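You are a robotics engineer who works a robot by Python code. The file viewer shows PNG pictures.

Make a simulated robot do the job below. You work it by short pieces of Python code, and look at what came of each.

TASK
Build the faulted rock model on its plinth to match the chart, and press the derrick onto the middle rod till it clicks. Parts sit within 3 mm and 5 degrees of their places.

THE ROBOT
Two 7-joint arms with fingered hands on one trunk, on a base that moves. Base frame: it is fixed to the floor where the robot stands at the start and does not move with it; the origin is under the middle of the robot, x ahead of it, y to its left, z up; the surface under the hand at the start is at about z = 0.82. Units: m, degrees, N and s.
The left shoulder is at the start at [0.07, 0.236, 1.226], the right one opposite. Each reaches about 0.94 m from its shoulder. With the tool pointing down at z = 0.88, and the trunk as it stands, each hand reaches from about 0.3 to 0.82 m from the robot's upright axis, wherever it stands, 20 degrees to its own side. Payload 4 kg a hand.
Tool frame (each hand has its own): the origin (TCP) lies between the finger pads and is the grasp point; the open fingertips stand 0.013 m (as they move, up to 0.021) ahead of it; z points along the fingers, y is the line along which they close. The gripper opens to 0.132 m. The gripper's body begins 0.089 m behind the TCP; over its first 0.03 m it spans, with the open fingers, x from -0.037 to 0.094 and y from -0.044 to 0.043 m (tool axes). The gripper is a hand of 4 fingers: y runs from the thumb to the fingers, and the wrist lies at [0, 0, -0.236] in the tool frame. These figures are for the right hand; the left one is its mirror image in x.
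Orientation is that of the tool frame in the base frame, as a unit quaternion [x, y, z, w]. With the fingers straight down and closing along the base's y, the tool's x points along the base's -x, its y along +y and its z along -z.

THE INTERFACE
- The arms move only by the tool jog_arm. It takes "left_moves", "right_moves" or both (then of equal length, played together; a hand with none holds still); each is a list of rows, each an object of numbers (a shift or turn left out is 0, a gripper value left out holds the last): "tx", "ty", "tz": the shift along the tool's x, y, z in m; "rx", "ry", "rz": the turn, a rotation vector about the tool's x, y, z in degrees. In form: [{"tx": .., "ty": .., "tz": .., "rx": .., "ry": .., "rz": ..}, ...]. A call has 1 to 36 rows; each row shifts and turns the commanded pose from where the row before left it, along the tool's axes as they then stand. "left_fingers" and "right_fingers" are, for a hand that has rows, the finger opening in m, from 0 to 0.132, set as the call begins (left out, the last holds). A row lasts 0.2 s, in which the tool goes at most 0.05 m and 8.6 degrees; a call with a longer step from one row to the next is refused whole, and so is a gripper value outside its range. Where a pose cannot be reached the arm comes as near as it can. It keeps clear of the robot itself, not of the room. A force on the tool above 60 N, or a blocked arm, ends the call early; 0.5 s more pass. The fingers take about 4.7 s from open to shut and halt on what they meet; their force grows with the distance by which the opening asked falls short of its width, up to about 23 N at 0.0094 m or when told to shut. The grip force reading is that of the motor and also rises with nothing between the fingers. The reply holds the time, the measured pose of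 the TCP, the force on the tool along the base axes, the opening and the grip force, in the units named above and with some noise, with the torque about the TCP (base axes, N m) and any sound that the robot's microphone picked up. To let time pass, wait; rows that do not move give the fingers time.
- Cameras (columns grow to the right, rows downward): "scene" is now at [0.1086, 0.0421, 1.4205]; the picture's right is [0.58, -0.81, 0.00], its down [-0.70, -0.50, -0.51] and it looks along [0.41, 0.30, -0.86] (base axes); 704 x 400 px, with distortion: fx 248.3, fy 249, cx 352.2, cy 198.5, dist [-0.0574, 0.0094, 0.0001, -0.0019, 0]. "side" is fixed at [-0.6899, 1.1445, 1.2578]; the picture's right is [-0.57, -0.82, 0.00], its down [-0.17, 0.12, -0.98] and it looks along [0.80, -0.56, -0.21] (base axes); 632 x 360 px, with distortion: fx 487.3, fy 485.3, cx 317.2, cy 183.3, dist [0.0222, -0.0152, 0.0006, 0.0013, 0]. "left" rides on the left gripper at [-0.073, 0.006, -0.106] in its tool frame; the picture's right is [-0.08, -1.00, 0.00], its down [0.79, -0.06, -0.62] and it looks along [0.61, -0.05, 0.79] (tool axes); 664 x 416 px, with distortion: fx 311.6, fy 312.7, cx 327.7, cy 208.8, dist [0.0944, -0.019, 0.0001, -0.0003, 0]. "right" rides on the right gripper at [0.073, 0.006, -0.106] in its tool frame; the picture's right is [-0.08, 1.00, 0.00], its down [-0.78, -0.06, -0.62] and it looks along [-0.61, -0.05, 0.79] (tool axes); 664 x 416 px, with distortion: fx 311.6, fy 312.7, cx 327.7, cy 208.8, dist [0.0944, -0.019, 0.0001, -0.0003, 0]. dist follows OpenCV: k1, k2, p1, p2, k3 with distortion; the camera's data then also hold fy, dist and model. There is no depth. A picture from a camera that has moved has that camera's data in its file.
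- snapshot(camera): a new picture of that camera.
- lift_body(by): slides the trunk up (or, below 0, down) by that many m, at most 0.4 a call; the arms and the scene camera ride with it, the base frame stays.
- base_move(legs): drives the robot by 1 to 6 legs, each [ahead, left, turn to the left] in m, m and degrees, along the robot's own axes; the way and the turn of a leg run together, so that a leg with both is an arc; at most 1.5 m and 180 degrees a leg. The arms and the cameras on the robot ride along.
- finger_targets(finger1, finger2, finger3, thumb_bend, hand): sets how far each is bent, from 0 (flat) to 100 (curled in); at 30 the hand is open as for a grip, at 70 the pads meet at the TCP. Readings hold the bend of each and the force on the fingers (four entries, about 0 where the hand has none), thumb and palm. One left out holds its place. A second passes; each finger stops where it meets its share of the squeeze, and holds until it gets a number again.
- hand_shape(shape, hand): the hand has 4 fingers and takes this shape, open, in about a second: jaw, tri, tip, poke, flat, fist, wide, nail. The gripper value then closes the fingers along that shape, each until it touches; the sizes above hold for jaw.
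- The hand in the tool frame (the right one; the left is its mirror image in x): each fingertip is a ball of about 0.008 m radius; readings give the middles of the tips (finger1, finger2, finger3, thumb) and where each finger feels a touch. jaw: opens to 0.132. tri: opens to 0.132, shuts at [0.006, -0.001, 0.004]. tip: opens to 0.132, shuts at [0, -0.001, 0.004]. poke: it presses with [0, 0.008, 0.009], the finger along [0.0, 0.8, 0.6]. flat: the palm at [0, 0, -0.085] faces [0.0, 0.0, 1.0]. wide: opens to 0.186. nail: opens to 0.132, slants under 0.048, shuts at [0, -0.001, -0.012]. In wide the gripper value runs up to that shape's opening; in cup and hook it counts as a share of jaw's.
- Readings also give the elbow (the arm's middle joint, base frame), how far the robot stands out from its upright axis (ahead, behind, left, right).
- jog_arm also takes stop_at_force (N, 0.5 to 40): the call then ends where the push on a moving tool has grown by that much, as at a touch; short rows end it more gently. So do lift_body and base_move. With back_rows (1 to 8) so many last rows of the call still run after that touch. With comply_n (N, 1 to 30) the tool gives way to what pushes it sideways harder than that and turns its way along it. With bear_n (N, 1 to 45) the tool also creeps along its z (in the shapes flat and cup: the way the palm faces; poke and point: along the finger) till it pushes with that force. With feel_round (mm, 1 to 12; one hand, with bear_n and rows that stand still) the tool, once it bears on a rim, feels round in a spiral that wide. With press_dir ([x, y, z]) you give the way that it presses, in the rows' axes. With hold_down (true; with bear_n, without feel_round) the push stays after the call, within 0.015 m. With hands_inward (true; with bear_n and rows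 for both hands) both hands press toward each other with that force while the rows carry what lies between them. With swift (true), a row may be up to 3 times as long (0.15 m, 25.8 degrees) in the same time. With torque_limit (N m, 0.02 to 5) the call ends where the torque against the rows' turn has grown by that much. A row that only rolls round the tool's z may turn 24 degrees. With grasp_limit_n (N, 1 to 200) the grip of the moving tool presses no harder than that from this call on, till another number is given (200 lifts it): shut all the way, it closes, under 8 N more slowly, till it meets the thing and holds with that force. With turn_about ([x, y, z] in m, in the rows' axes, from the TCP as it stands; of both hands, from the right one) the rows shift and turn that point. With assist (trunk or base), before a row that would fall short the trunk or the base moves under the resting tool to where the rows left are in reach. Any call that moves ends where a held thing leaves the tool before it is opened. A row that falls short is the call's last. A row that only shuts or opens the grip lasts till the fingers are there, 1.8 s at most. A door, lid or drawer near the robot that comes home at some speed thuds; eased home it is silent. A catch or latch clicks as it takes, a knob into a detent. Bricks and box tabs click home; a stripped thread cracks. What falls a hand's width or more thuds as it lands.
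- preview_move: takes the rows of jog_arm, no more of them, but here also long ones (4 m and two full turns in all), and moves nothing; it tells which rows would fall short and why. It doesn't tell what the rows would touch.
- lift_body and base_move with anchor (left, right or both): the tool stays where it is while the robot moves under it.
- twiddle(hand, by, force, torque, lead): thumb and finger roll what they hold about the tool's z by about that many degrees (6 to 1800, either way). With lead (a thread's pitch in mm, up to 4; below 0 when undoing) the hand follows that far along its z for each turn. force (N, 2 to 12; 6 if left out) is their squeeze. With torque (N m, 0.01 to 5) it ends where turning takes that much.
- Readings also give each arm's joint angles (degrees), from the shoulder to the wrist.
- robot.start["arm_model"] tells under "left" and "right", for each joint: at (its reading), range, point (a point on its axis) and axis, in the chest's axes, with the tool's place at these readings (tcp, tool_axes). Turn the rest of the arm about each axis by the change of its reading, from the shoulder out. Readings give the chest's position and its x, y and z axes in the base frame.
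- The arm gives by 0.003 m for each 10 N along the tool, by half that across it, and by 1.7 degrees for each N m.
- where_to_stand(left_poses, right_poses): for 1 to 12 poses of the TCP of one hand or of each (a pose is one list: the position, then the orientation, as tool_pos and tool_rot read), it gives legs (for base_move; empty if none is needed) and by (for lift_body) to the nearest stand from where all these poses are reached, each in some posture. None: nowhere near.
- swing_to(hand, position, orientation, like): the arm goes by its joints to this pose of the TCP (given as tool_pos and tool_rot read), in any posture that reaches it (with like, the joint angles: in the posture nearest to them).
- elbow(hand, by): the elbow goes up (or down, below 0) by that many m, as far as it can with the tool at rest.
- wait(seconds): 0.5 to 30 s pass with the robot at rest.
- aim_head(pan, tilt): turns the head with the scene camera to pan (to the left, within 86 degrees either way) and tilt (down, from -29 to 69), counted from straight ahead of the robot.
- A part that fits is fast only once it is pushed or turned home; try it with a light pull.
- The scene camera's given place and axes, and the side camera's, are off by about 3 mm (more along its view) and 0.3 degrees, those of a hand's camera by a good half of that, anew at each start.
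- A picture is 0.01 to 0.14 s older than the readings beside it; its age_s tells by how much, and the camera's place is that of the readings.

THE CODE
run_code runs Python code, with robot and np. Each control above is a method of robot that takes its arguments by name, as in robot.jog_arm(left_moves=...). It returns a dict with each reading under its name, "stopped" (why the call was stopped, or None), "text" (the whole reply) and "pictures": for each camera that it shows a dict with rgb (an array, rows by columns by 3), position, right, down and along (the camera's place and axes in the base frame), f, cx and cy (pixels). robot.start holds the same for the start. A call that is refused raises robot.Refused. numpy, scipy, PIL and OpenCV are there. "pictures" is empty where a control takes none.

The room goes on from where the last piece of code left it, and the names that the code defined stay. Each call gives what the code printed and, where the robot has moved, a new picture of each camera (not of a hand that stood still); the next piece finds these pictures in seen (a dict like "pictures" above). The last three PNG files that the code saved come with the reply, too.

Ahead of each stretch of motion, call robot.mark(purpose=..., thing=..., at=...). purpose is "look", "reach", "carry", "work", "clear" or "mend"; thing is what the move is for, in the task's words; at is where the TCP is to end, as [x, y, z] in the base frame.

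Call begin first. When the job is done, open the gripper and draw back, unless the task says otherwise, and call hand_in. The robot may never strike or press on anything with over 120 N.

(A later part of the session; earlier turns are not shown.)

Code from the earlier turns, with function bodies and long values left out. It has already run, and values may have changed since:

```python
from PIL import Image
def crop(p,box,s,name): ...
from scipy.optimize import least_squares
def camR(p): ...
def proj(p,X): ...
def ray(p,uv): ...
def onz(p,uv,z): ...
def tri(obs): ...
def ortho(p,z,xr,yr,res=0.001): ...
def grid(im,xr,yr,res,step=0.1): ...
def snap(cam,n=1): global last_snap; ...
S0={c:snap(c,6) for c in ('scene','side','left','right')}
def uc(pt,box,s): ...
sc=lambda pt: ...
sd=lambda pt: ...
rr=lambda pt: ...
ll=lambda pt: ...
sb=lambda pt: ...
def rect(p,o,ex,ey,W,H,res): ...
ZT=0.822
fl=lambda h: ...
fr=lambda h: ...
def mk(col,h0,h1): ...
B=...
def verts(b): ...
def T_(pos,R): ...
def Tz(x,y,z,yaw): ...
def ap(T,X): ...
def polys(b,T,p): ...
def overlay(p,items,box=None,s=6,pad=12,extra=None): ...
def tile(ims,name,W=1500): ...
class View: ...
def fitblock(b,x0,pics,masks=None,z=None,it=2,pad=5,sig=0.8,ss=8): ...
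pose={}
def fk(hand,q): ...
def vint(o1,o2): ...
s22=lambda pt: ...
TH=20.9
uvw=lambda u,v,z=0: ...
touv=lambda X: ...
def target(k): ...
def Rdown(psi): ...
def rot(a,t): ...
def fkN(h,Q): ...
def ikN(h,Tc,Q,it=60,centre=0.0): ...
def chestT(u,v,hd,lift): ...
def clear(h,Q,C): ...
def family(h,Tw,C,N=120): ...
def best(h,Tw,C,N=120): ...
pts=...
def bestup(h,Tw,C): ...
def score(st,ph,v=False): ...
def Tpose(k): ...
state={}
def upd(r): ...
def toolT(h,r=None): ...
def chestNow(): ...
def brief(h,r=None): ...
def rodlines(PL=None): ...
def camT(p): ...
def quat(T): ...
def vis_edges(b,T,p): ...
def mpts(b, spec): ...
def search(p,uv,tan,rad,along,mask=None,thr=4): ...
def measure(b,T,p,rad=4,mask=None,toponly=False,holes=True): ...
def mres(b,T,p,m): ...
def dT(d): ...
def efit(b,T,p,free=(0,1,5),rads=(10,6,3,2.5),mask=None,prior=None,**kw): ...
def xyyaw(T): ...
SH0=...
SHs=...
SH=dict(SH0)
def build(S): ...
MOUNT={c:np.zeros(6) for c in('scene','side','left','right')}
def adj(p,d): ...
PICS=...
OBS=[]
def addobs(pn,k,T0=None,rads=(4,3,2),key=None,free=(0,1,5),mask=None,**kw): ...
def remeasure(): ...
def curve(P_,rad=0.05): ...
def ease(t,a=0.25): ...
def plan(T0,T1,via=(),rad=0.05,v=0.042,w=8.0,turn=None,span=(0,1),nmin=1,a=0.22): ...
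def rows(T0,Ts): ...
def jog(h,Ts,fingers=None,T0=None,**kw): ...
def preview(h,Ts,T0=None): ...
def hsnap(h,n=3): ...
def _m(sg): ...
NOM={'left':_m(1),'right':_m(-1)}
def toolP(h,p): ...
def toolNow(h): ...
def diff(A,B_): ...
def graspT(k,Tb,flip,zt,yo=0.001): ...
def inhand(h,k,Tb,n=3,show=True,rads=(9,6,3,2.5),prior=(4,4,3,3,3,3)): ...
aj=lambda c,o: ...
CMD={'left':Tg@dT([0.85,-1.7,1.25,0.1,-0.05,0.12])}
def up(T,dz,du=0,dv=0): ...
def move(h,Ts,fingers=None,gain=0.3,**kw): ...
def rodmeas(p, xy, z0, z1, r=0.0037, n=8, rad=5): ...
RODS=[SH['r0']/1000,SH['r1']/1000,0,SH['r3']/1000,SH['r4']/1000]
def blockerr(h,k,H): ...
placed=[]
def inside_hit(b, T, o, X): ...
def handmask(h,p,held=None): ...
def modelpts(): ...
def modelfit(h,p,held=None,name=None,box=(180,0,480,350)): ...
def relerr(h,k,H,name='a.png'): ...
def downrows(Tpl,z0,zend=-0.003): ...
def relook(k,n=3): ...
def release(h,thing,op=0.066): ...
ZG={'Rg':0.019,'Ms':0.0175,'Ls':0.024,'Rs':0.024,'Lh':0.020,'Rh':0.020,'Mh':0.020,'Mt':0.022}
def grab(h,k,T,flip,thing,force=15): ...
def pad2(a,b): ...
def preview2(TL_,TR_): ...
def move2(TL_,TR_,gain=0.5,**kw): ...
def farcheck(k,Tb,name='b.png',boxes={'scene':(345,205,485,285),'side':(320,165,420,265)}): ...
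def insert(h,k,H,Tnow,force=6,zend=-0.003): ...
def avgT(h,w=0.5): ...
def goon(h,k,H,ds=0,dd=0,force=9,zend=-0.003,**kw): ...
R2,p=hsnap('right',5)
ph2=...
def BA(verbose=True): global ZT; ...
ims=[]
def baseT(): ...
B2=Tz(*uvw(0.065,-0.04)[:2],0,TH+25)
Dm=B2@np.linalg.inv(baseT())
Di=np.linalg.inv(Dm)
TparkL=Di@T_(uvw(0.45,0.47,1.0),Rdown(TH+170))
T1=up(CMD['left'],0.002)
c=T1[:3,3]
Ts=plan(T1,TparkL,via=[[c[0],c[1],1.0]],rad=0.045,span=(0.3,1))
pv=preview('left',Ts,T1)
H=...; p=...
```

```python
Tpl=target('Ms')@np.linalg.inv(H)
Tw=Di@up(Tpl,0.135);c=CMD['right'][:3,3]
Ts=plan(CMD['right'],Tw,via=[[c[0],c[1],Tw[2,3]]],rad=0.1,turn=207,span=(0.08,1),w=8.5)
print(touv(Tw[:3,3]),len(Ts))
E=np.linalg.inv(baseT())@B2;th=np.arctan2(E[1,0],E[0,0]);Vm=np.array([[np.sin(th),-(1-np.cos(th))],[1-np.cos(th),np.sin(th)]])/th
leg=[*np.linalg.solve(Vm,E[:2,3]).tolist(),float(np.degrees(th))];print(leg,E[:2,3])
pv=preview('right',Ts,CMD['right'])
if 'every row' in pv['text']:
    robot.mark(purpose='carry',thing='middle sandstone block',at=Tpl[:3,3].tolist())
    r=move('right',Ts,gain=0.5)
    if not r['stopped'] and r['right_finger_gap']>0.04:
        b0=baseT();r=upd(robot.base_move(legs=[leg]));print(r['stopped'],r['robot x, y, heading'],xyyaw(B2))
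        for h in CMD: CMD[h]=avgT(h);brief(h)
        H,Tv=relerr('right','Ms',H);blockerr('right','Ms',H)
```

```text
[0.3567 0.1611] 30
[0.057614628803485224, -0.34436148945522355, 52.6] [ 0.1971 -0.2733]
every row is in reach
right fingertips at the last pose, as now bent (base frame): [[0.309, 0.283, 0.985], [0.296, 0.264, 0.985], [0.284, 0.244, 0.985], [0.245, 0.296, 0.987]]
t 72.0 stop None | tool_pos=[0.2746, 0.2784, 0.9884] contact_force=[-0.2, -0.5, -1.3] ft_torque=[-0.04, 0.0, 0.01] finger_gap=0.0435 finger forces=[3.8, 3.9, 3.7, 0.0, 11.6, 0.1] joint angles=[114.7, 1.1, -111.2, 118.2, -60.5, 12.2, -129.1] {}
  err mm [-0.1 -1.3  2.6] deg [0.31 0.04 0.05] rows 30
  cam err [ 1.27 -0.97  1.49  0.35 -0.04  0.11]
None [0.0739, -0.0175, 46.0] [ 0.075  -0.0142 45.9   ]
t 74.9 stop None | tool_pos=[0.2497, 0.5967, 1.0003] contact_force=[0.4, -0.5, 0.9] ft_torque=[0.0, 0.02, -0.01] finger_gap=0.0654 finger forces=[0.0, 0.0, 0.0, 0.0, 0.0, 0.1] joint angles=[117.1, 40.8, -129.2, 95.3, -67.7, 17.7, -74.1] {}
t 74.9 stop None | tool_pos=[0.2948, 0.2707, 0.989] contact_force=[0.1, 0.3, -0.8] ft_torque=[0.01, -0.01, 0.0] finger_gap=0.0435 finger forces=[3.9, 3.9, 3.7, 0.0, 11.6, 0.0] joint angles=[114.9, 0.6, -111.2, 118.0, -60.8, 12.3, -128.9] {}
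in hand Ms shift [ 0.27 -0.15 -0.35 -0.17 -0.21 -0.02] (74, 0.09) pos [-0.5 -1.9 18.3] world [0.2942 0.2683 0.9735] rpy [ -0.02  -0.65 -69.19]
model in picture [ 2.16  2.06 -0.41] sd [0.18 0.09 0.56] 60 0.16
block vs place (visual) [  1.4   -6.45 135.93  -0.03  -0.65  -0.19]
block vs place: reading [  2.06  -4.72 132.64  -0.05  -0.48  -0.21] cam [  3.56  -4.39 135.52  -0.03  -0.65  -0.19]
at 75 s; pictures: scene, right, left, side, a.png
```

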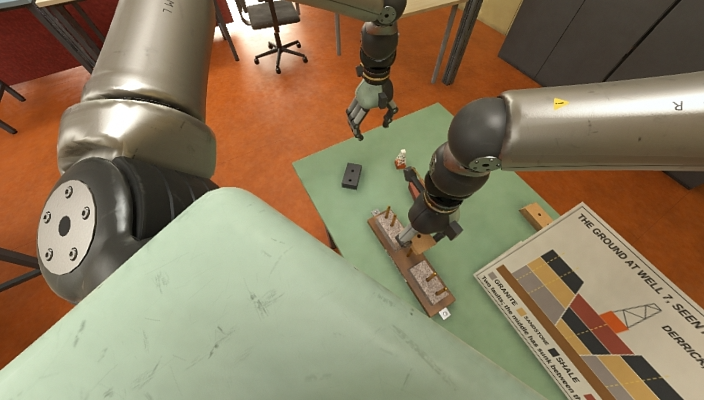

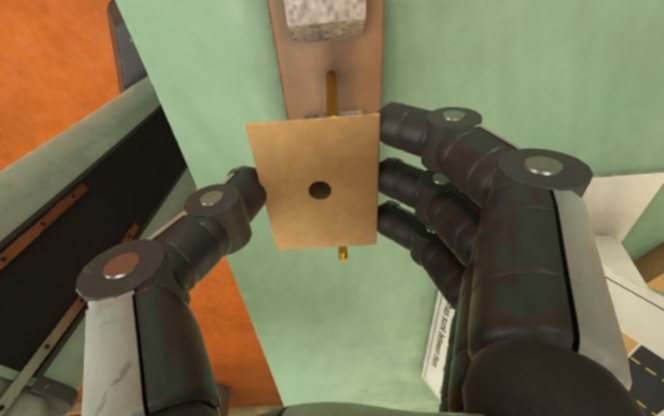

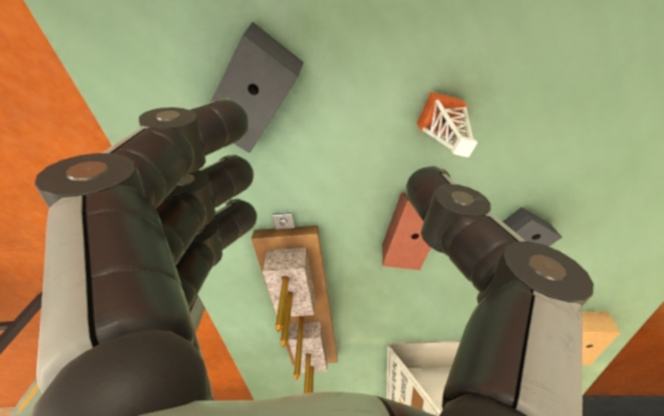

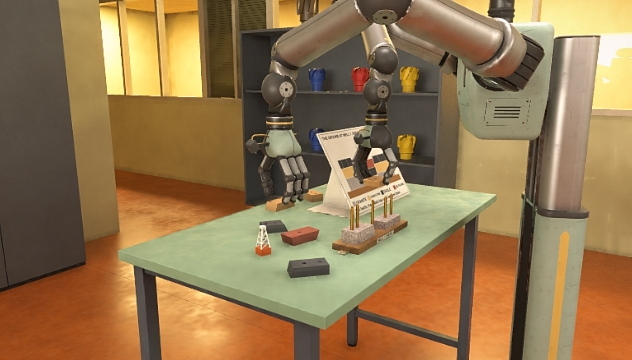

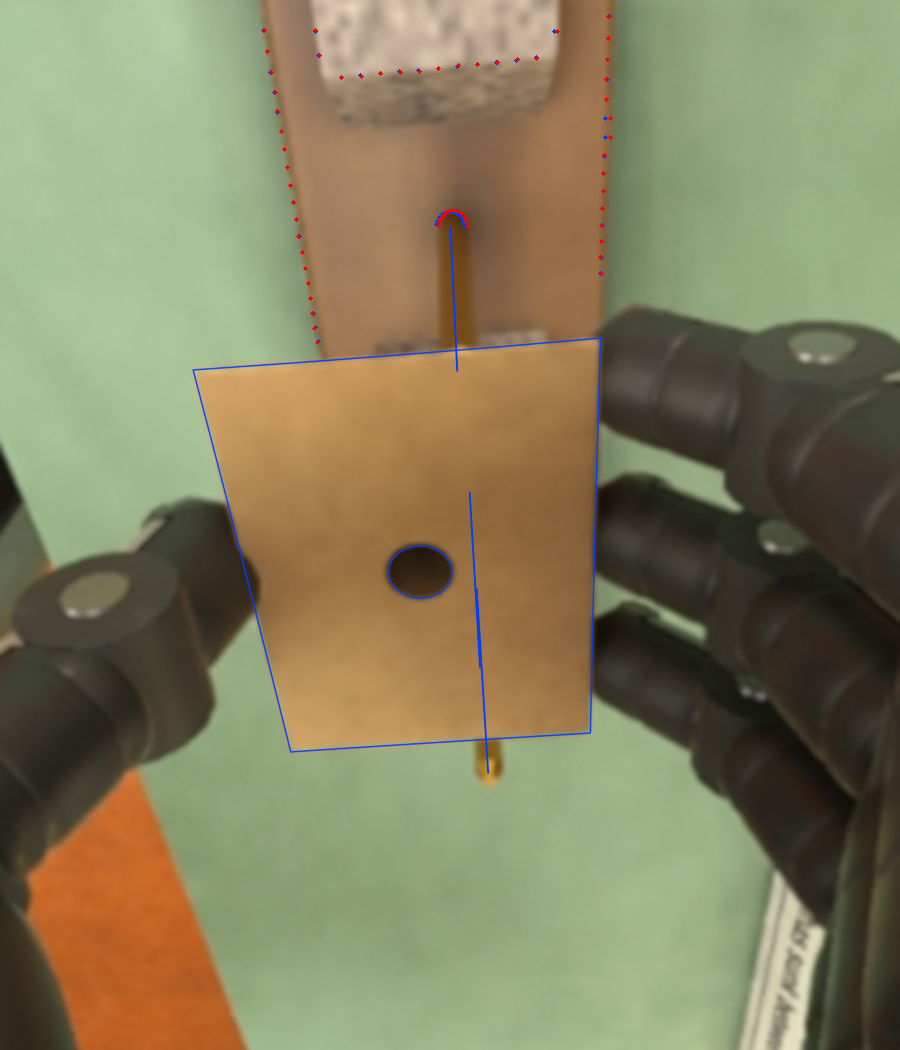

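```python
def shift_mount(h,dtool):
    MOUNT[h]=MOUNT[h].copy();MOUNT[h][:3]+=NOM[h][:3,:3].T@np.array(dtool)
shift_mount('right',[1.2,-1.9,0]);H=T_([0.0012,-0.0019,0],np.eye(3))@H
H,Tv=relerr('right','Ms',H,None)
Tv[2,3]=avgT('right')[2,3];CMD['right']=Tv
Tpl=target('Ms')@np.linalg.inv(H);Th=up(Tpl,0.0905+0.008)
r=move('right',plan(Tv,Th,via=[up(Th,0.015)[:3,3]],rad=0.015,v=0.012,a=0.35),gain=0)
H,Tv=relerr('right','Ms',H);blockerr('right','Ms',H)
```

```text
in hand Ms shift [ 0.02 -0.   -0.03  0.   -0.02  0.  ] (74, 0.09) pos [ 0.7 -3.8 18.4] world [0.292  0.2687 0.9735] rpy [ -0.02  -0.67 -69.19]
model in picture [ 0.95  0.18 -0.34] sd [0.18 0.09 0.54] 61 0.13
block vs place (visual) [  1.43  -6.46 135.82  -0.03  -0.67  -0.19]
t 76.1 stop None | tool_pos=[0.3016, 0.2729, 0.9528] contact_force=[0.1, 0.2, -0.9] ft_torque=[0.03, -0.04, 0.0] finger_gap=0.0435 finger forces=[3.9, 4.0, 3.7, 0.0, 11.7, 0.0] joint angles=[111.0, -0.2, -115.0, 116.3, -59.1, 7.6, -130.7] {}
  err mm [-1.1  0.5  2.1] deg [-0.01 -0.18  0.3 ] rows 5
  cam err [-1.    0.76  1.   -0.07 -0.22  0.21]
in hand Ms shift [ 0.03 -0.02 -0.03 -0.06 -0.11  0.06] (73, 0.12) pos [ 0.7 -3.8 18.4] world [0.2981 0.2725 0.9355] rpy [  0.01  -0.33 -69.14]
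model in picture [-1.93 -0.24  0.57] sd [0.2  0.08 0.43] 57 0.21
block vs place (visual) [ 3.01  1.01 96.9   0.01 -0.33 -0.14]
block vs place: reading [ 1.19  0.52 96.37 -0.06 -0.29 -0.23] cam [ 1.08  0.77 97.47  0.01 -0.33 -0.14]
at 76 s; pictures: scene, right, side, a.png
```

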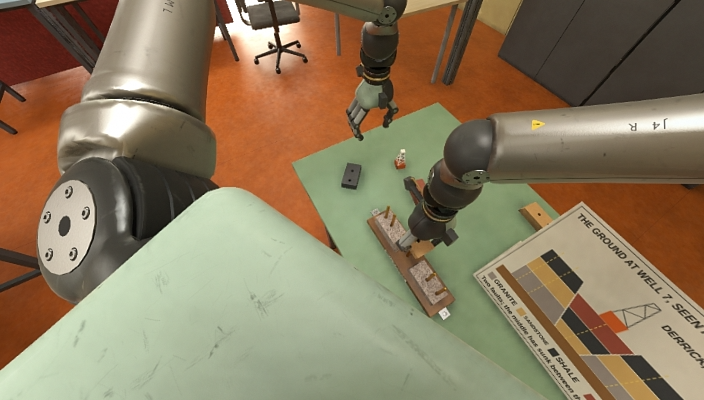

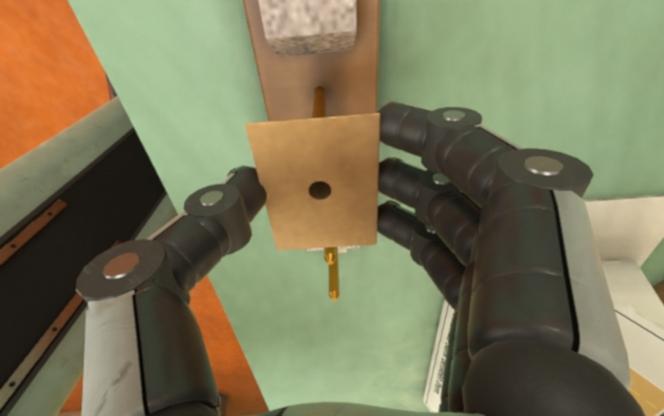

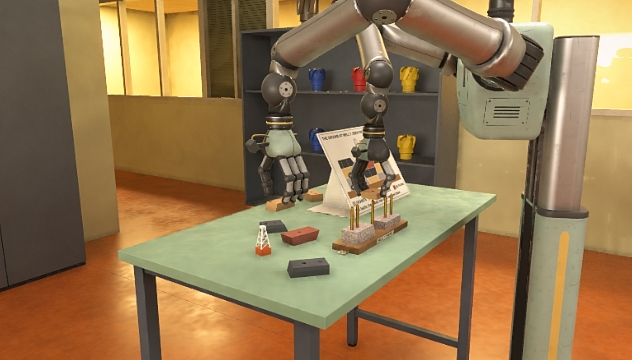

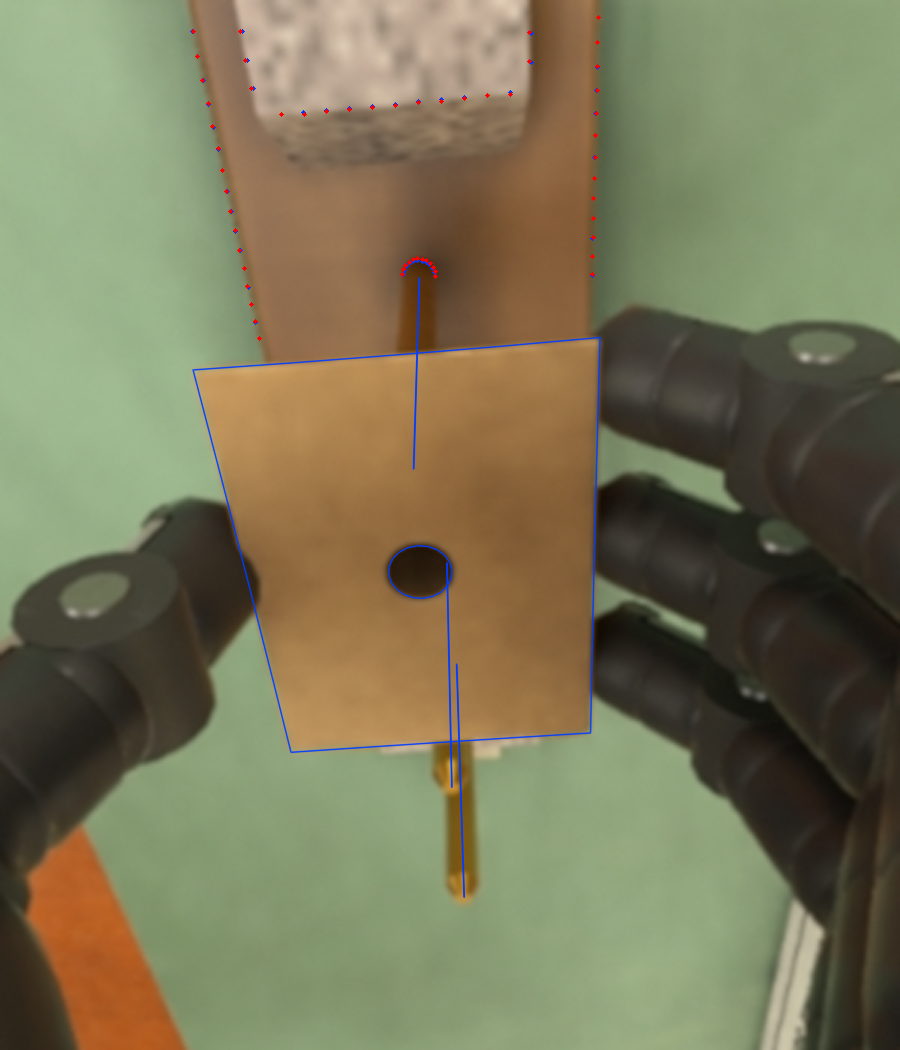

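```python
def fuse(h,Tv,w=0.8):
    a=avgT(h);T=a@dT(diff(a,Tv)*[w,w,0.3,0.3,0.3,0.3]);return T
e=insert('right','Ms',H,fuse('right',Tv,0.85),force=7,zend=-0.002)
H,Tv=relerr('right','Ms',H)
```

```text
t 81.3 stop stopped in row 23 (right hand): the force on the tool changed by as much as was asked; the commanded pose now lies on the row's line, as far along as the tool got | tool_pos=[0.2997, 0.2753, 0.868] contact_force=[2.7, -4.6, -2.4] ft_torque=[-0.04, -0.04, 0.0] finger_gap=0.0435 finger forces=[4.0, 4.0, 4.3, 0.1, 11.7, 0.0] joint angles=[101.0, -4.1, -122.8, 109.7, -54.7, -1.1, -134.9] {}
  err mm [  1.9  -0.3 -13.6] deg [ 0.22  0.16 -0.34] rows 26
block vs place: reading [-1.84 -0.46 11.59 -0.22  0.15  0.34] cam [-0.94  1.21 11.65 -0.24 -0.04  0.37]
in hand Ms shift [ 0.25 -0.01  0.    0.19 -0.17 -0.01] (67, 0.1) pos [ 0.4 -3.9 18.4] world [0.2978 0.2743 0.8496] rpy [ -0.05  -0.21 -68.64]
model in picture [ 0.36  1.54 -0.85] sd [0.12 0.06 0.18] 144 0.33
block vs place (visual) [-1.05 -0.34 12.5  -0.05 -0.22  0.36]
at 81 s; pictures: scene, right, side, a.png
```

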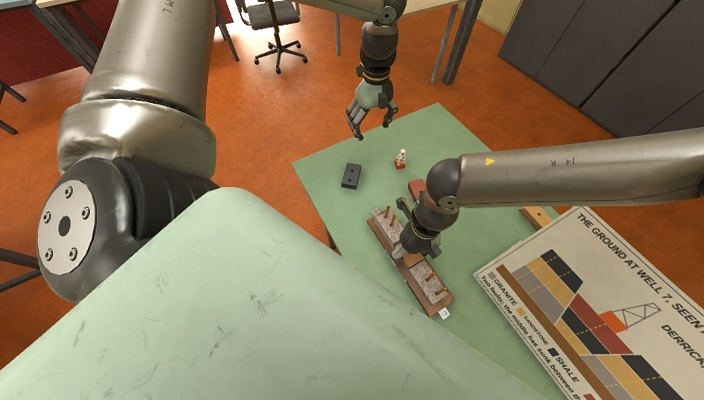

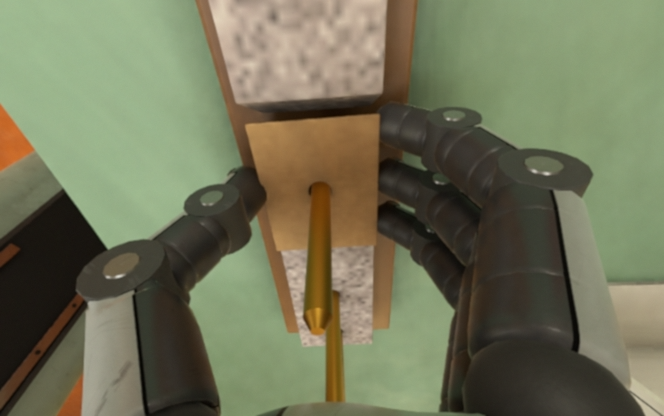

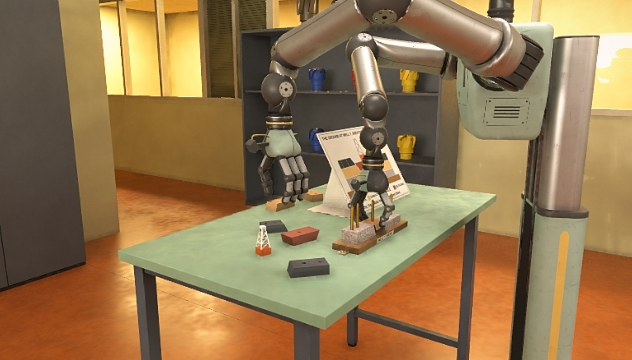

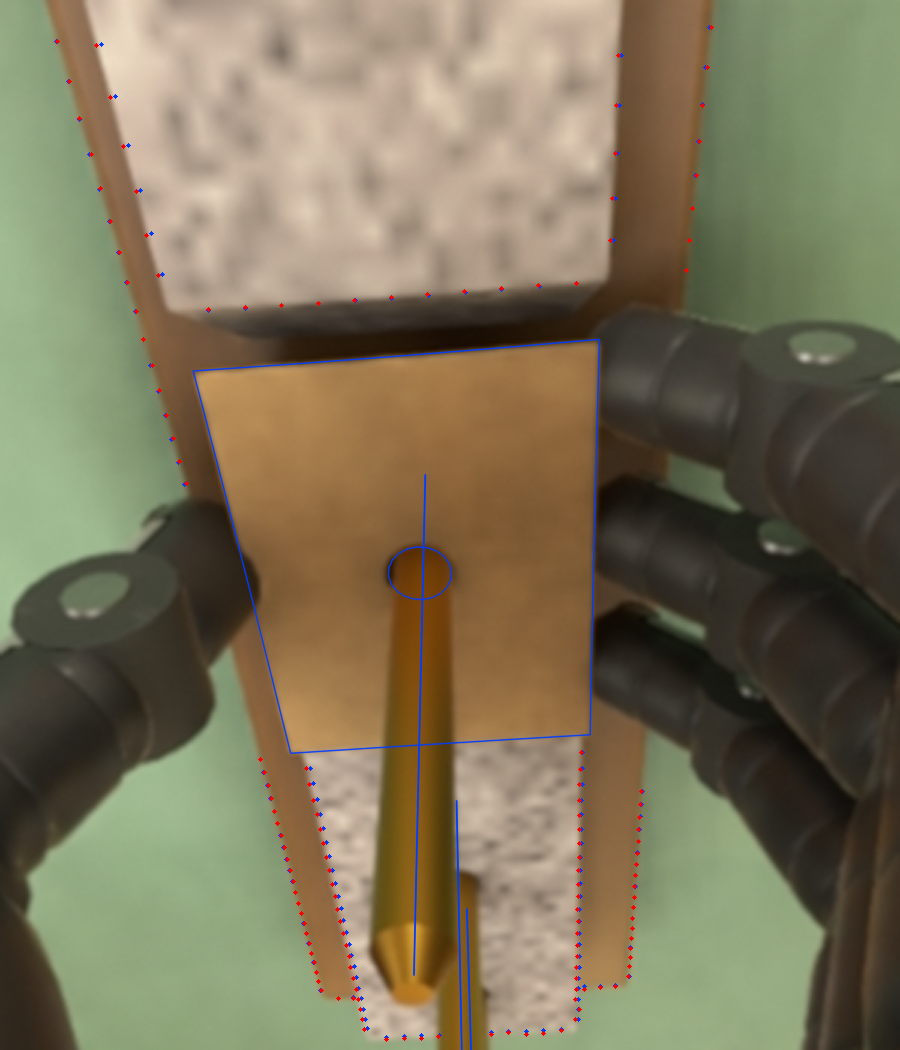

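```python
e=goon('right','Ms',H,1.2,0.2,force=9,zend=-0.002)
H,Tv=relerr('right','Ms',H)
```

```text
t 82.9 stop None | tool_pos=[0.3004, 0.2758, 0.8562] contact_force=[0.9, -4.1, 1.2] ft_torque=[-0.03, 0.0, 0.01] finger_gap=0.0435 finger forces=[4.1, 4.0, 4.2, 0.1, 12.5, 0.0] joint angles=[99.6, -4.4, -123.9, 108.5, -54.0, -2.1, -135.7] {}
  err mm [ 3.2  0.3 -1.8] deg [ 0.22  0.16 -0.43] rows 6
  cam err [ 2.95 -0.45 -1.47  0.12  0.16 -0.44]
block vs place: reading [-1.79  0.36 -0.21 -0.03 -0.02  0.42] cam [-1.51 -0.32 -0.51  0.08 -0.02  0.43]
in hand Ms shift [ 0.06 -0.01  0.43  0.12  0.27 -0.13] (69, 0.13) pos [ 0.4 -3.9 18. ] world [0.2962 0.2744 0.8379] rpy [  0.2    0.25 -68.7 ]
model in picture [-0.43 -0.69 -1.58] sd [0.37 0.06 0.16] 140 0.3
block vs place (visual) [-1.02  0.37  1.5   0.2   0.25  0.3 ]
at 83 s; pictures: scene, right, side, a.png
```

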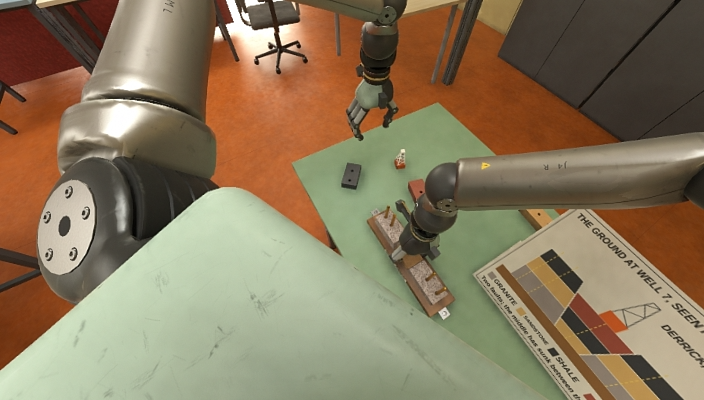

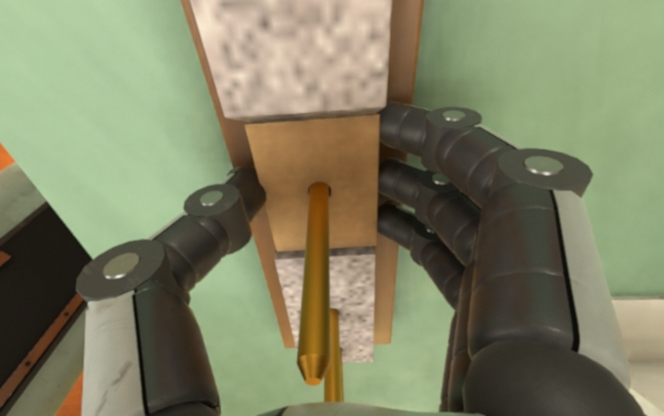

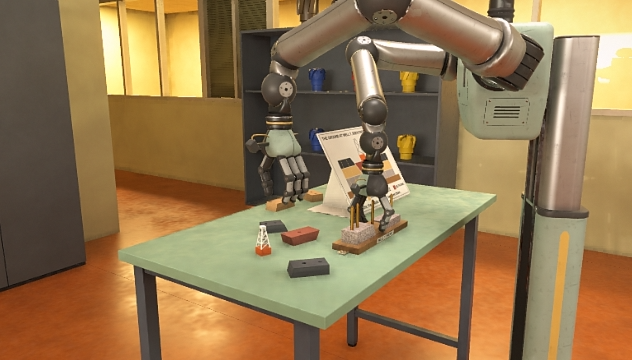

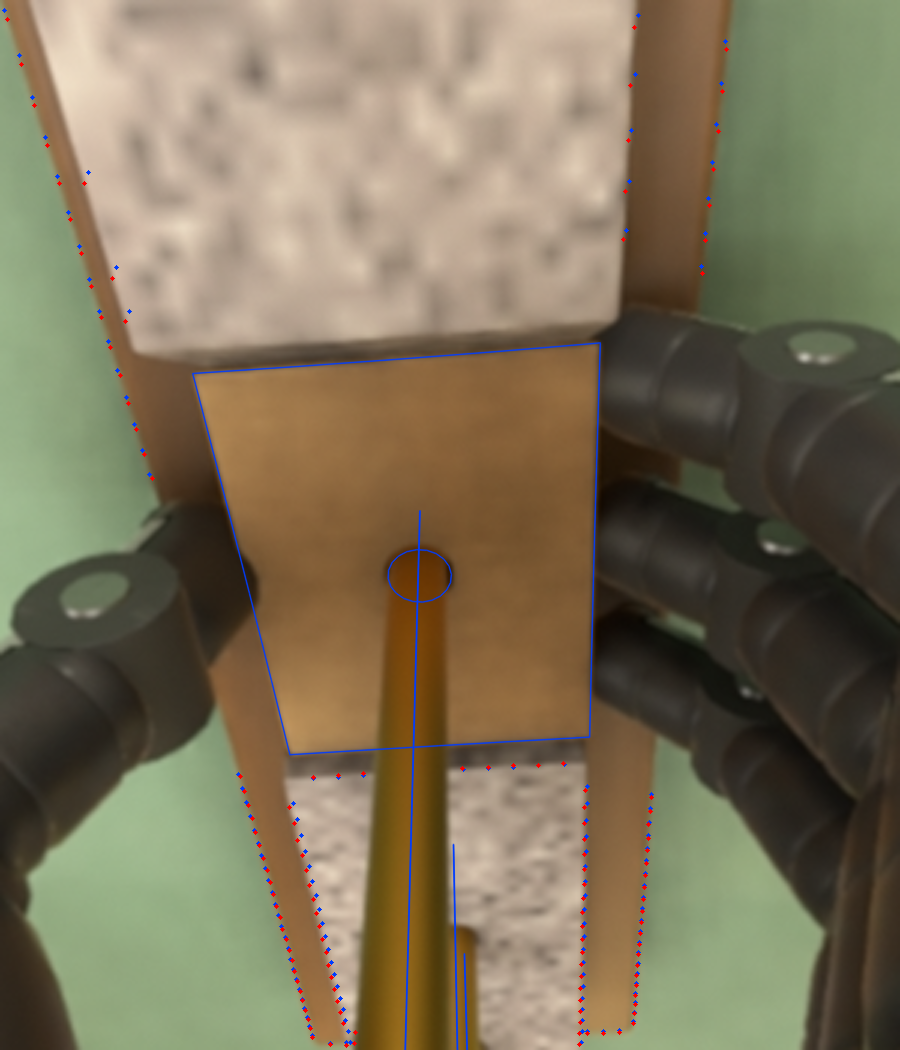

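```python
placed.append('Ms')
CH=np.array([uvw(0.503+(0.655-0.503)*a,-0.402+0.425*b,0.822+0.268*a) for a in np.linspace(0,1,30) for b in np.linspace(0,1,43)]+[uvw(0.70-0.085*a,-0.09-0.2*b,0.822+0.17*a) for a in np.linspace(0,1,18) for b in np.linspace(0,1,20)]+[uvw(0.706,-0.38*b,0.825) for b in np.linspace(0,1,38)])
def handballs(h):
    sg=1 if h=='right' else -1
    L=[(x,y,z,r_) for x in(-.023,0,.023) for y,z,r_ in((.04,.005,.009),(.056,-.005,.012),(.064,-.035,.014),(.045,-.07,.014))]+[(0,-.042,.004,.011),(0,-.055,-.015,.013),(0,-.066,-.045,.014),(0,-.045,-.075,.014)]
    L+=[(0,0,-.115,.05),(sg*.075,.006,-.108,.021),(-sg*.05,.0,-.125,.022),(0,0,-.17,.04),(0,0,-.236,.05),(0,0,-.31,.055)]
    return np.array(L)
def clearance(h,Ts,arm=True):
    hb=handballs(h);out=[];q=np.array([state[h+'_joint angles']],float);C=chestNow();rods=np.concatenate([np.linspace(e[0],e[1],10) for e in rodlines()[:5]])
    for T in Ts:
        W=ap(T,hb[:,:3]);d=(np.linalg.norm(W[:,None]-CH,axis=2).min(1)-hb[:,3]).min();dr=(np.linalg.norm(W[:16,None]-rods,axis=2).min(1)-hb[:16,3]-0.004).min()
        q,e=ikN(h,np.linalg.inv(C)@T,q,it=8);dch,ds,mar,el=clear(h,q,C);out.append((d,dr,dch[0],e[0]))
    out=np.array(out);print('min clearance hand-chart %.3f (row %d) fingers-rods %.3f arm-chart %.3f ik %.4f'%(out[:,0].min(),out[:,0].argmin(),out[:,1].min(),out[:,2].min(),out[:,3].max()),q.round());return out
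relook('Rs')
T1=up(avgT('right'),0.0005);c=T1[:3,3]
Th=graspT('Rs',Tpose('Rs'),0,0.075)
Ts=plan(T1,Th,via=[[c[0],c[1],1.0],uvw(0.785,0.17,1.0),up(Th,0.05)[:3,3]],rad=[0.04,0.12,0.05],turn=-183,span=(0.22,0.95),w=8.5)
o=clearance('right',Ts+[up(Th,-0.05)]);print(len(Ts));pv=preview('right',Ts+[up(Th,-0.05)],T1)
```

```text
scene check Rs [-0.6 -0.2  0. ] (23, 0.04)
min clearance hand-chart 0.029 (row 34) fingers-rods 0.023 arm-chart 0.050 ik 0.0828 [[ 78.   4. -98.  12. -77.   6. -52.]]
34
every row is in reach
right fingertips at the last pose, as now bent (base frame): [[0.701, 0.291, 0.838], [0.694, 0.313, 0.838], [0.687, 0.335, 0.838], [0.752, 0.331, 0.84]]
at 83 s; pictures: scene, side
```

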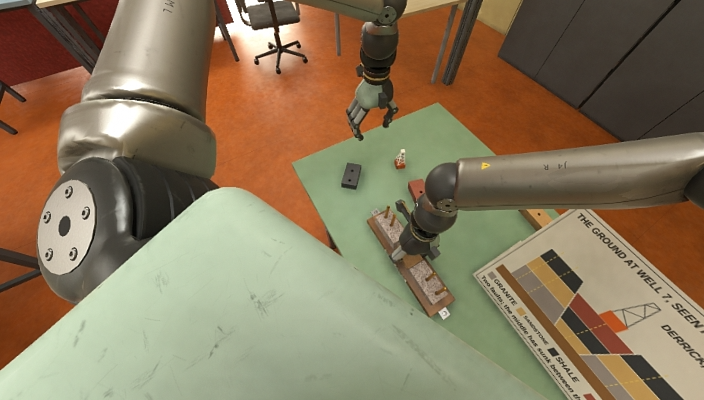

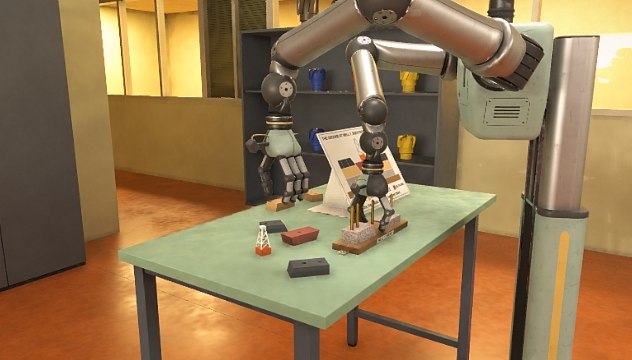

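```python
print(pv.keys(),o[:,3].round(3))
Th=graspT('Rs',Tpose('Rs'),0,0.085)
Ts=plan(T1,Th,via=[[c[0],c[1],1.0],uvw(0.755,0.14,1.0),up(Th,0.05)[:3,3]],rad=[0.04,0.12,0.05],turn=-183,span=(0.18,1),w=8.5)
o=clearance('right',Ts+[up(Th,-0.06)]);print(len(Ts),o[:,0].round(3),o[:,3].round(3));pv=preview('right',Ts+[up(Th,-0.06)],T1)
sh=ap(chestNow(),[0.0669,-0.238,0])[0];print([round(float(np.linalg.norm(T[:3,3]+[0,0,.236]-sh)),3) for T in Ts])
```

```text
dict_keys(['stopped', 'text', 'every row is in reach', 'right fingertips at the last pose, as now bent (base frame)', 'pictures']) [0.    0.    0.    0.    0.    0.    0.    0.    0.    0.    0.    0.    0.    0.    0.    0.    0.    0.    0.    0.    0.    0.    0.    0.    0.    0.
 0.    0.025 0.061 0.081 0.083 0.073 0.063 0.06  0.001]
min clearance hand-chart 0.029 (row 30) fingers-rods 0.023 arm-chart 0.050 ik 0.0000 [[  83.    8. -116.   28.  -70.   20.  -36.]]
30 [0.12  0.122 0.125 0.13  0.136 0.144 0.153 0.158 0.149 0.13  0.113 0.096 0.082 0.067 0.055 0.047 0.043 0.044 0.048 0.055 0.065 0.074 0.08  0.081 0.082 0.086
 0.091 0.086 0.08  0.078 0.029] [0. 0. 0. 0. 0. 0. 0. 0. 0. 0. 0. 0. 0. 0. 0. 0. 0. 0. 0. 0. 0. 0. 0. 0. 0. 0. 0. 0. 0. 0. 0.]
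every row is in reach
right fingertips at the last pose, as now bent (base frame): [[0.7, 0.29, 0.838], [0.693, 0.312, 0.838], [0.687, 0.334, 0.838], [0.752, 0.331, 0.84]]
[0.454, 0.451, 0.447, 0.441, 0.435, 0.427, 0.42, 0.416, 0.421, 0.432, 0.445, 0.459, 0.474, 0.49, 0.507, 0.525, 0.544, 0.563, 0.582, 0.6, 0.617, 0.629, 0.634, 0.631, 0.63, 0.631, 0.633, 0.636, 0.637, 0.637]
at 83 s; pictures: scene, side
```

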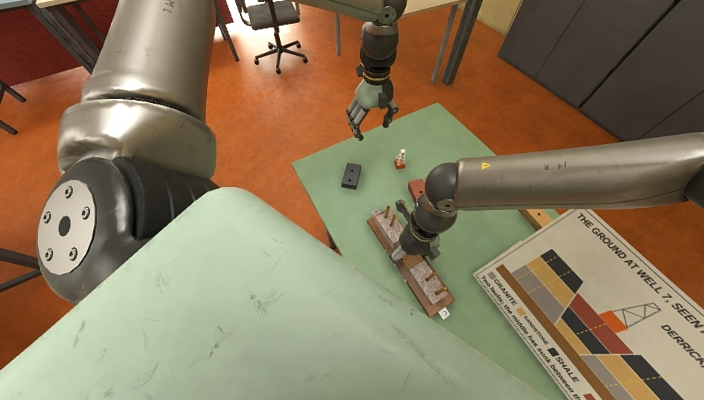

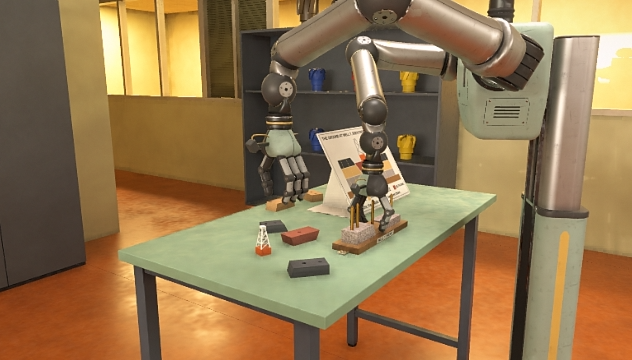

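```python
CMD['right']=up(T1,-0.0012)
release('right','middle sandstone block')
robot.mark(purpose='reach',thing='right sandstone block',at=up(Th,-0.06)[:3,3].tolist())
r=move('right',Ts,gain=0.6);print(r['right_elbow'],clear('right',np.array([r['right_joint angles']]),chestNow())[0])
R3,p=hsnap('right',4);T,d,q=efit(B['Rs'],Tpose('Rs'),p,prior=(8,8,8));print(d,q,efit(B['Rs'],T,p,free=(0,1,2,5),rads=(3,2))[1:])
Image.fromarray(overlay(p,[(B['Rs'],T)],s=3,pad=30)).save('a.png')
```

```text
t 85.8 stop None | tool_pos=[0.3009, 0.2755, 0.8556] contact_force=[0.4, -0.9, -0.2] ft_torque=[-0.01, -0.03, 0.0] finger_gap=0.066 finger forces=[0.0, 0.0, 0.0, 0.0, 0.0, 0.0] joint angles=[99.6, -4.1, -124.0, 108.9, -53.8, -2.4, -135.7] {}
t 93.0 stop None | tool_pos=[0.717, 0.3204, 0.9044] contact_force=[0.4, 0.9, 0.1] ft_torque=[-0.01, 0.03, 0.03] finger_gap=0.066 finger forces=[0.0, 0.0, 0.0, 0.0, 0.0, 0.0] joint angles=[89.0, 15.7, -109.5, 42.2, -75.0, 13.9, -32.7] {}
  err mm [0.7 0.9 0.8] deg [ 0.07 -0.48  0.21] rows 30
  cam err [ 1.05 -0.54  0.95  0.12 -0.5   0.2 ]
[0.5802, 0.0683, 1.278] [0.0789]
[ 4.4205  1.2125  0.      0.      0.     -0.182 ] (105, 0.12) (array([-0.0541,  0.0081, -0.2103,  0.    ,  0.    , -0.0009]), (102, 0.14))
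at 93 s; pictures: scene, right, side, a.png
```

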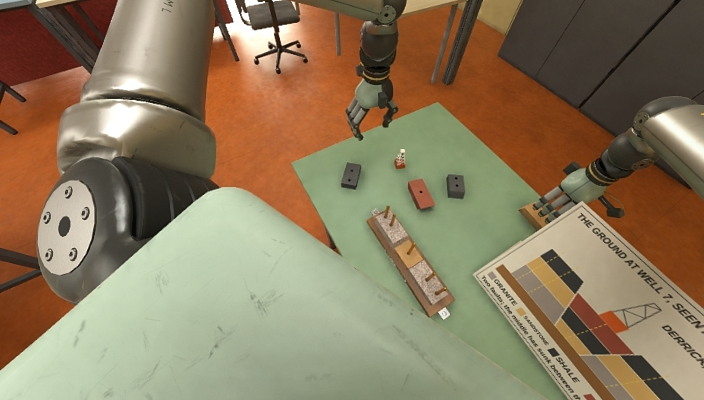

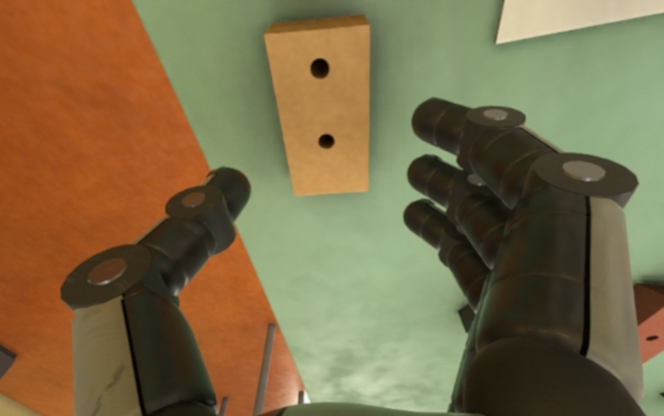

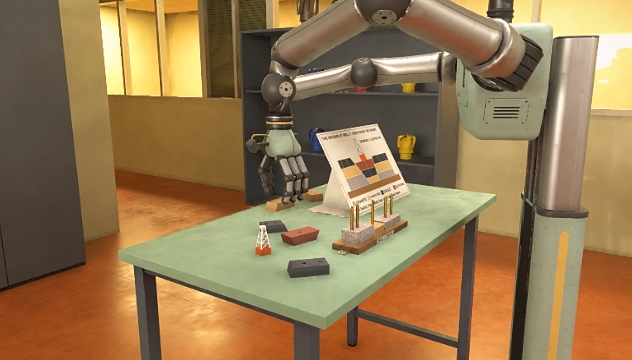

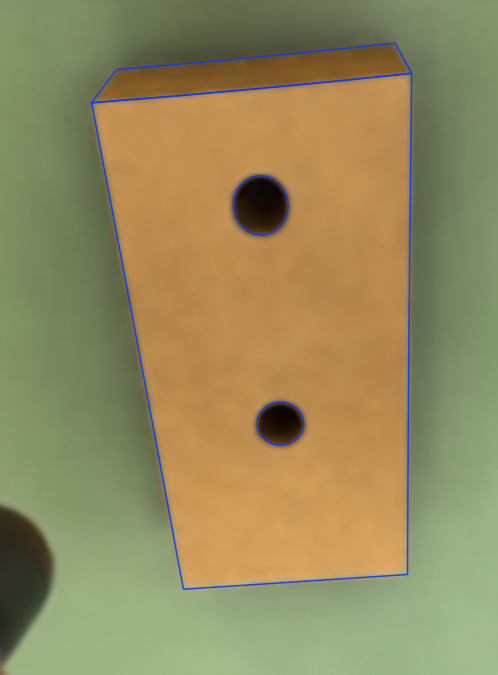

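```python
PICS['r3']=('right',R3)
H=grab('right','Rs',T,0,'right sandstone block')
if H is not None and state['right_finger_gap']>0.04:
    Tpl=target('Rs')@np.linalg.inv(H);Th=up(Tpl,0.087-B['Rs']['h0']+0.009);c=CMD['right'][:3,3]
    Ts=plan(CMD['right'],Th,via=[c+[0,0,0.08],uvw(0.745,0.175,0.985),uvw(0.56,0.175,0.995),up(Th,0.035)[:3,3]],rad=[0.05,0.08,0.08,0.035],a=0.25)
    o=clearance('right',Ts);print(o[:,0].round(3));pv=preview('right',Ts,CMD['right'])
```

```text
t 96.0 stop None | tool_pos=[0.7217, 0.3161, 0.8428] contact_force=[0.0, 0.5, 0.1] ft_torque=[0.03, -0.02, 0.02] finger_gap=0.066 finger forces=[0.1, 0.0, 0.0, 0.0, 0.0, 0.1] joint angles=[82.9, 11.5, -112.7, 33.0, -70.1, 15.8, -35.5] {}
  err mm [ 1.8 -1.   1.4] deg [0.16 0.02 0.03] rows 10
  cam err [ 1.68 -0.39  0.77  0.09 -0.02 -0.04]
t 98.4 stop None | tool_pos=[0.7201, 0.3161, 0.8443] contact_force=[-1.0, 0.6, 0.3] ft_torque=[0.03, 0.06, 0.03] finger_gap=0.0441 finger forces=[4.4, 4.6, 4.4, 0.0, 13.5, 0.0] joint angles=[82.9, 11.7, -112.5, 33.5, -70.1, 15.5, -35.3] {}
[[0.0235, 0.0227, 0.0043], [0.0001, 0.0233, 0.005], [-0.0229, 0.0234, 0.0042], [-0.0002, -0.0249, 0.0031]]
in hand Rs shift [-1.31 -0.36 -0.09 -0.22 -0.08  0.05] (113, 0.15) pos [ 9.3 -0.6 24.1] world [0.7245 0.3076 0.8193] rpy [ -0.19  -0.03 -72.74]
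min clearance hand-chart 0.029 (row 0) fingers-rods 0.038 arm-chart 0.055 ik 0.0077 [[ 93.  15. -98. 130. -83.  -2.  50.]]
[0.029 0.039 0.056 0.082 0.086 0.084 0.074 0.065 0.057 0.061 0.077 0.098 0.114 0.108 0.112 0.124 0.137 0.137 0.133 0.131]
every row is in reach
right fingertips at the last pose, as now bent (base frame): [[0.309, 0.159, 0.953], [0.301, 0.18, 0.953], [0.293, 0.202, 0.953], [0.357, 0.201, 0.955]]
at 98 s; pictures: scene, right, side, a.png
```

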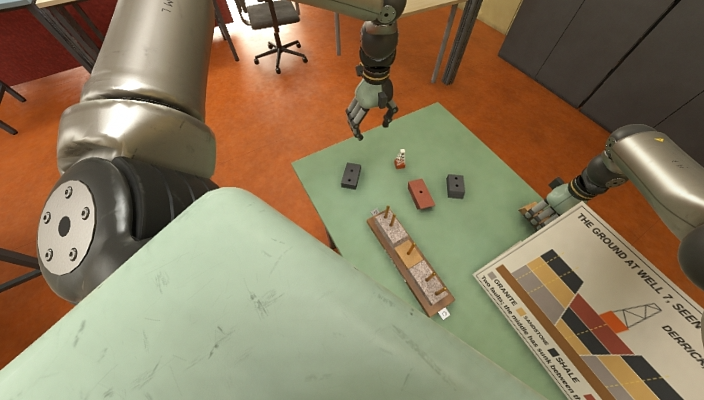

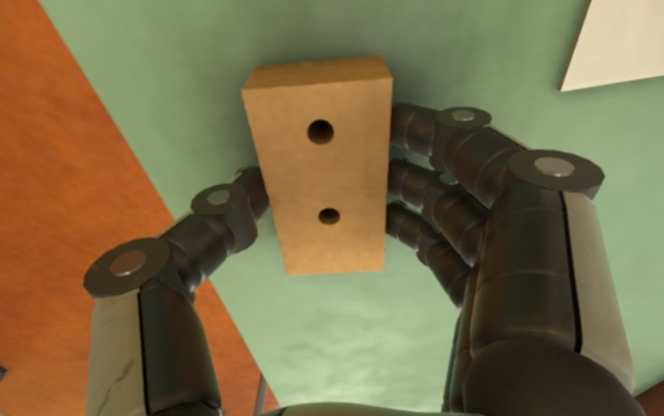

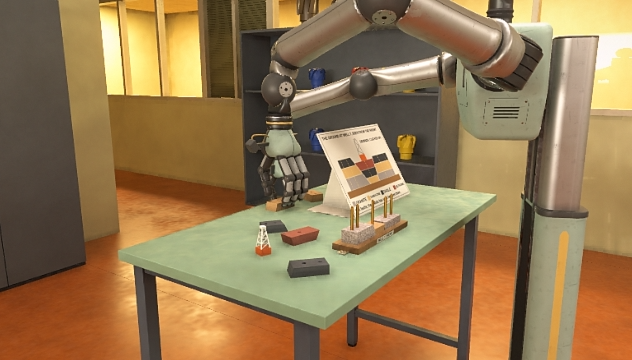

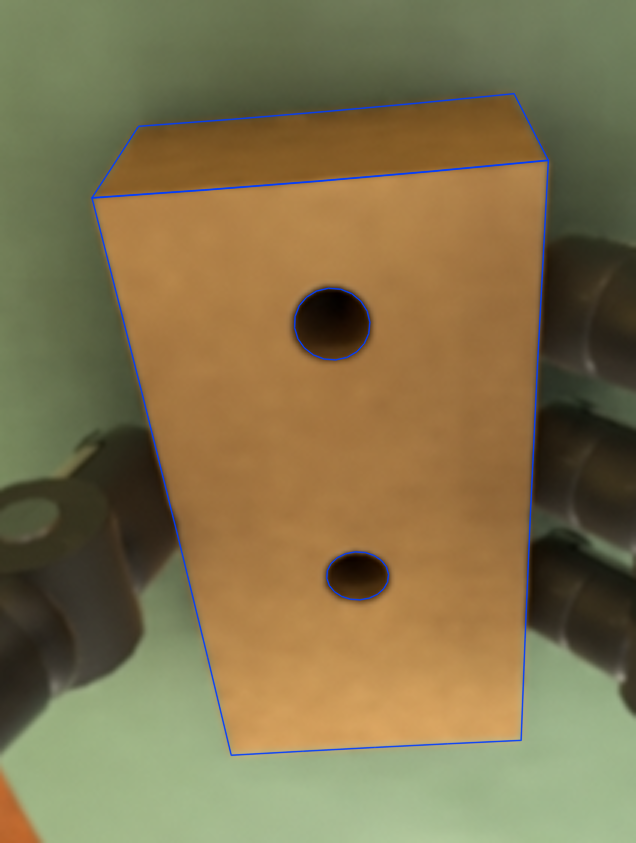

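```python
RH=[0.0985,0.0985,0.092,0.0865,0.0865]
robot.mark(purpose='carry',thing='right sandstone block',at=Tpl[:3,3].tolist())
r=move('right',Ts,gain=0.5)
H,Tv=relerr('right','Rs',H);blockerr('right','Rs',H)
```

```text
t 102.8 stop None | tool_pos=[0.3249, 0.1898, 0.9596] contact_force=[0.6, -0.5, -3.3] ft_torque=[-0.01, -0.02, -0.02] finger_gap=0.0441 finger forces=[4.4, 4.6, 4.4, 0.0, 13.3, 0.0] joint angles=[105.5, 12.5, -109.5, 132.1, -68.0, 0.6, 52.5] {}
  err mm [-0.5  3.1 -1.5] deg [-0.29 -0.01  0.33] rows 20
  cam err [-1.75  3.02 -2.13 -0.2  -0.09  0.29]
in hand Rs shift [ 0.03  0.02 -0.14  0.1  -0.17  0.04] (114, 0.23) pos [ 9.4 -0.7 24.2] world [0.3284 0.1825 0.936 ] rpy [ -0.1   -0.08 -69.24]
model in picture [1.63 0.11 0.12] sd [0.16 0.11 0.39] 85 0.16
block vs place (visual) [-3.39 -3.26 76.2  -0.1  -0.08 -0.24]
block vs place: reading [-0.45 -3.25 75.71 -0.19 -0.16 -0.29] cam [-1.76 -3.14 76.32 -0.1  -0.08 -0.24]
at 103 s; pictures: scene, right, side, a.png
```

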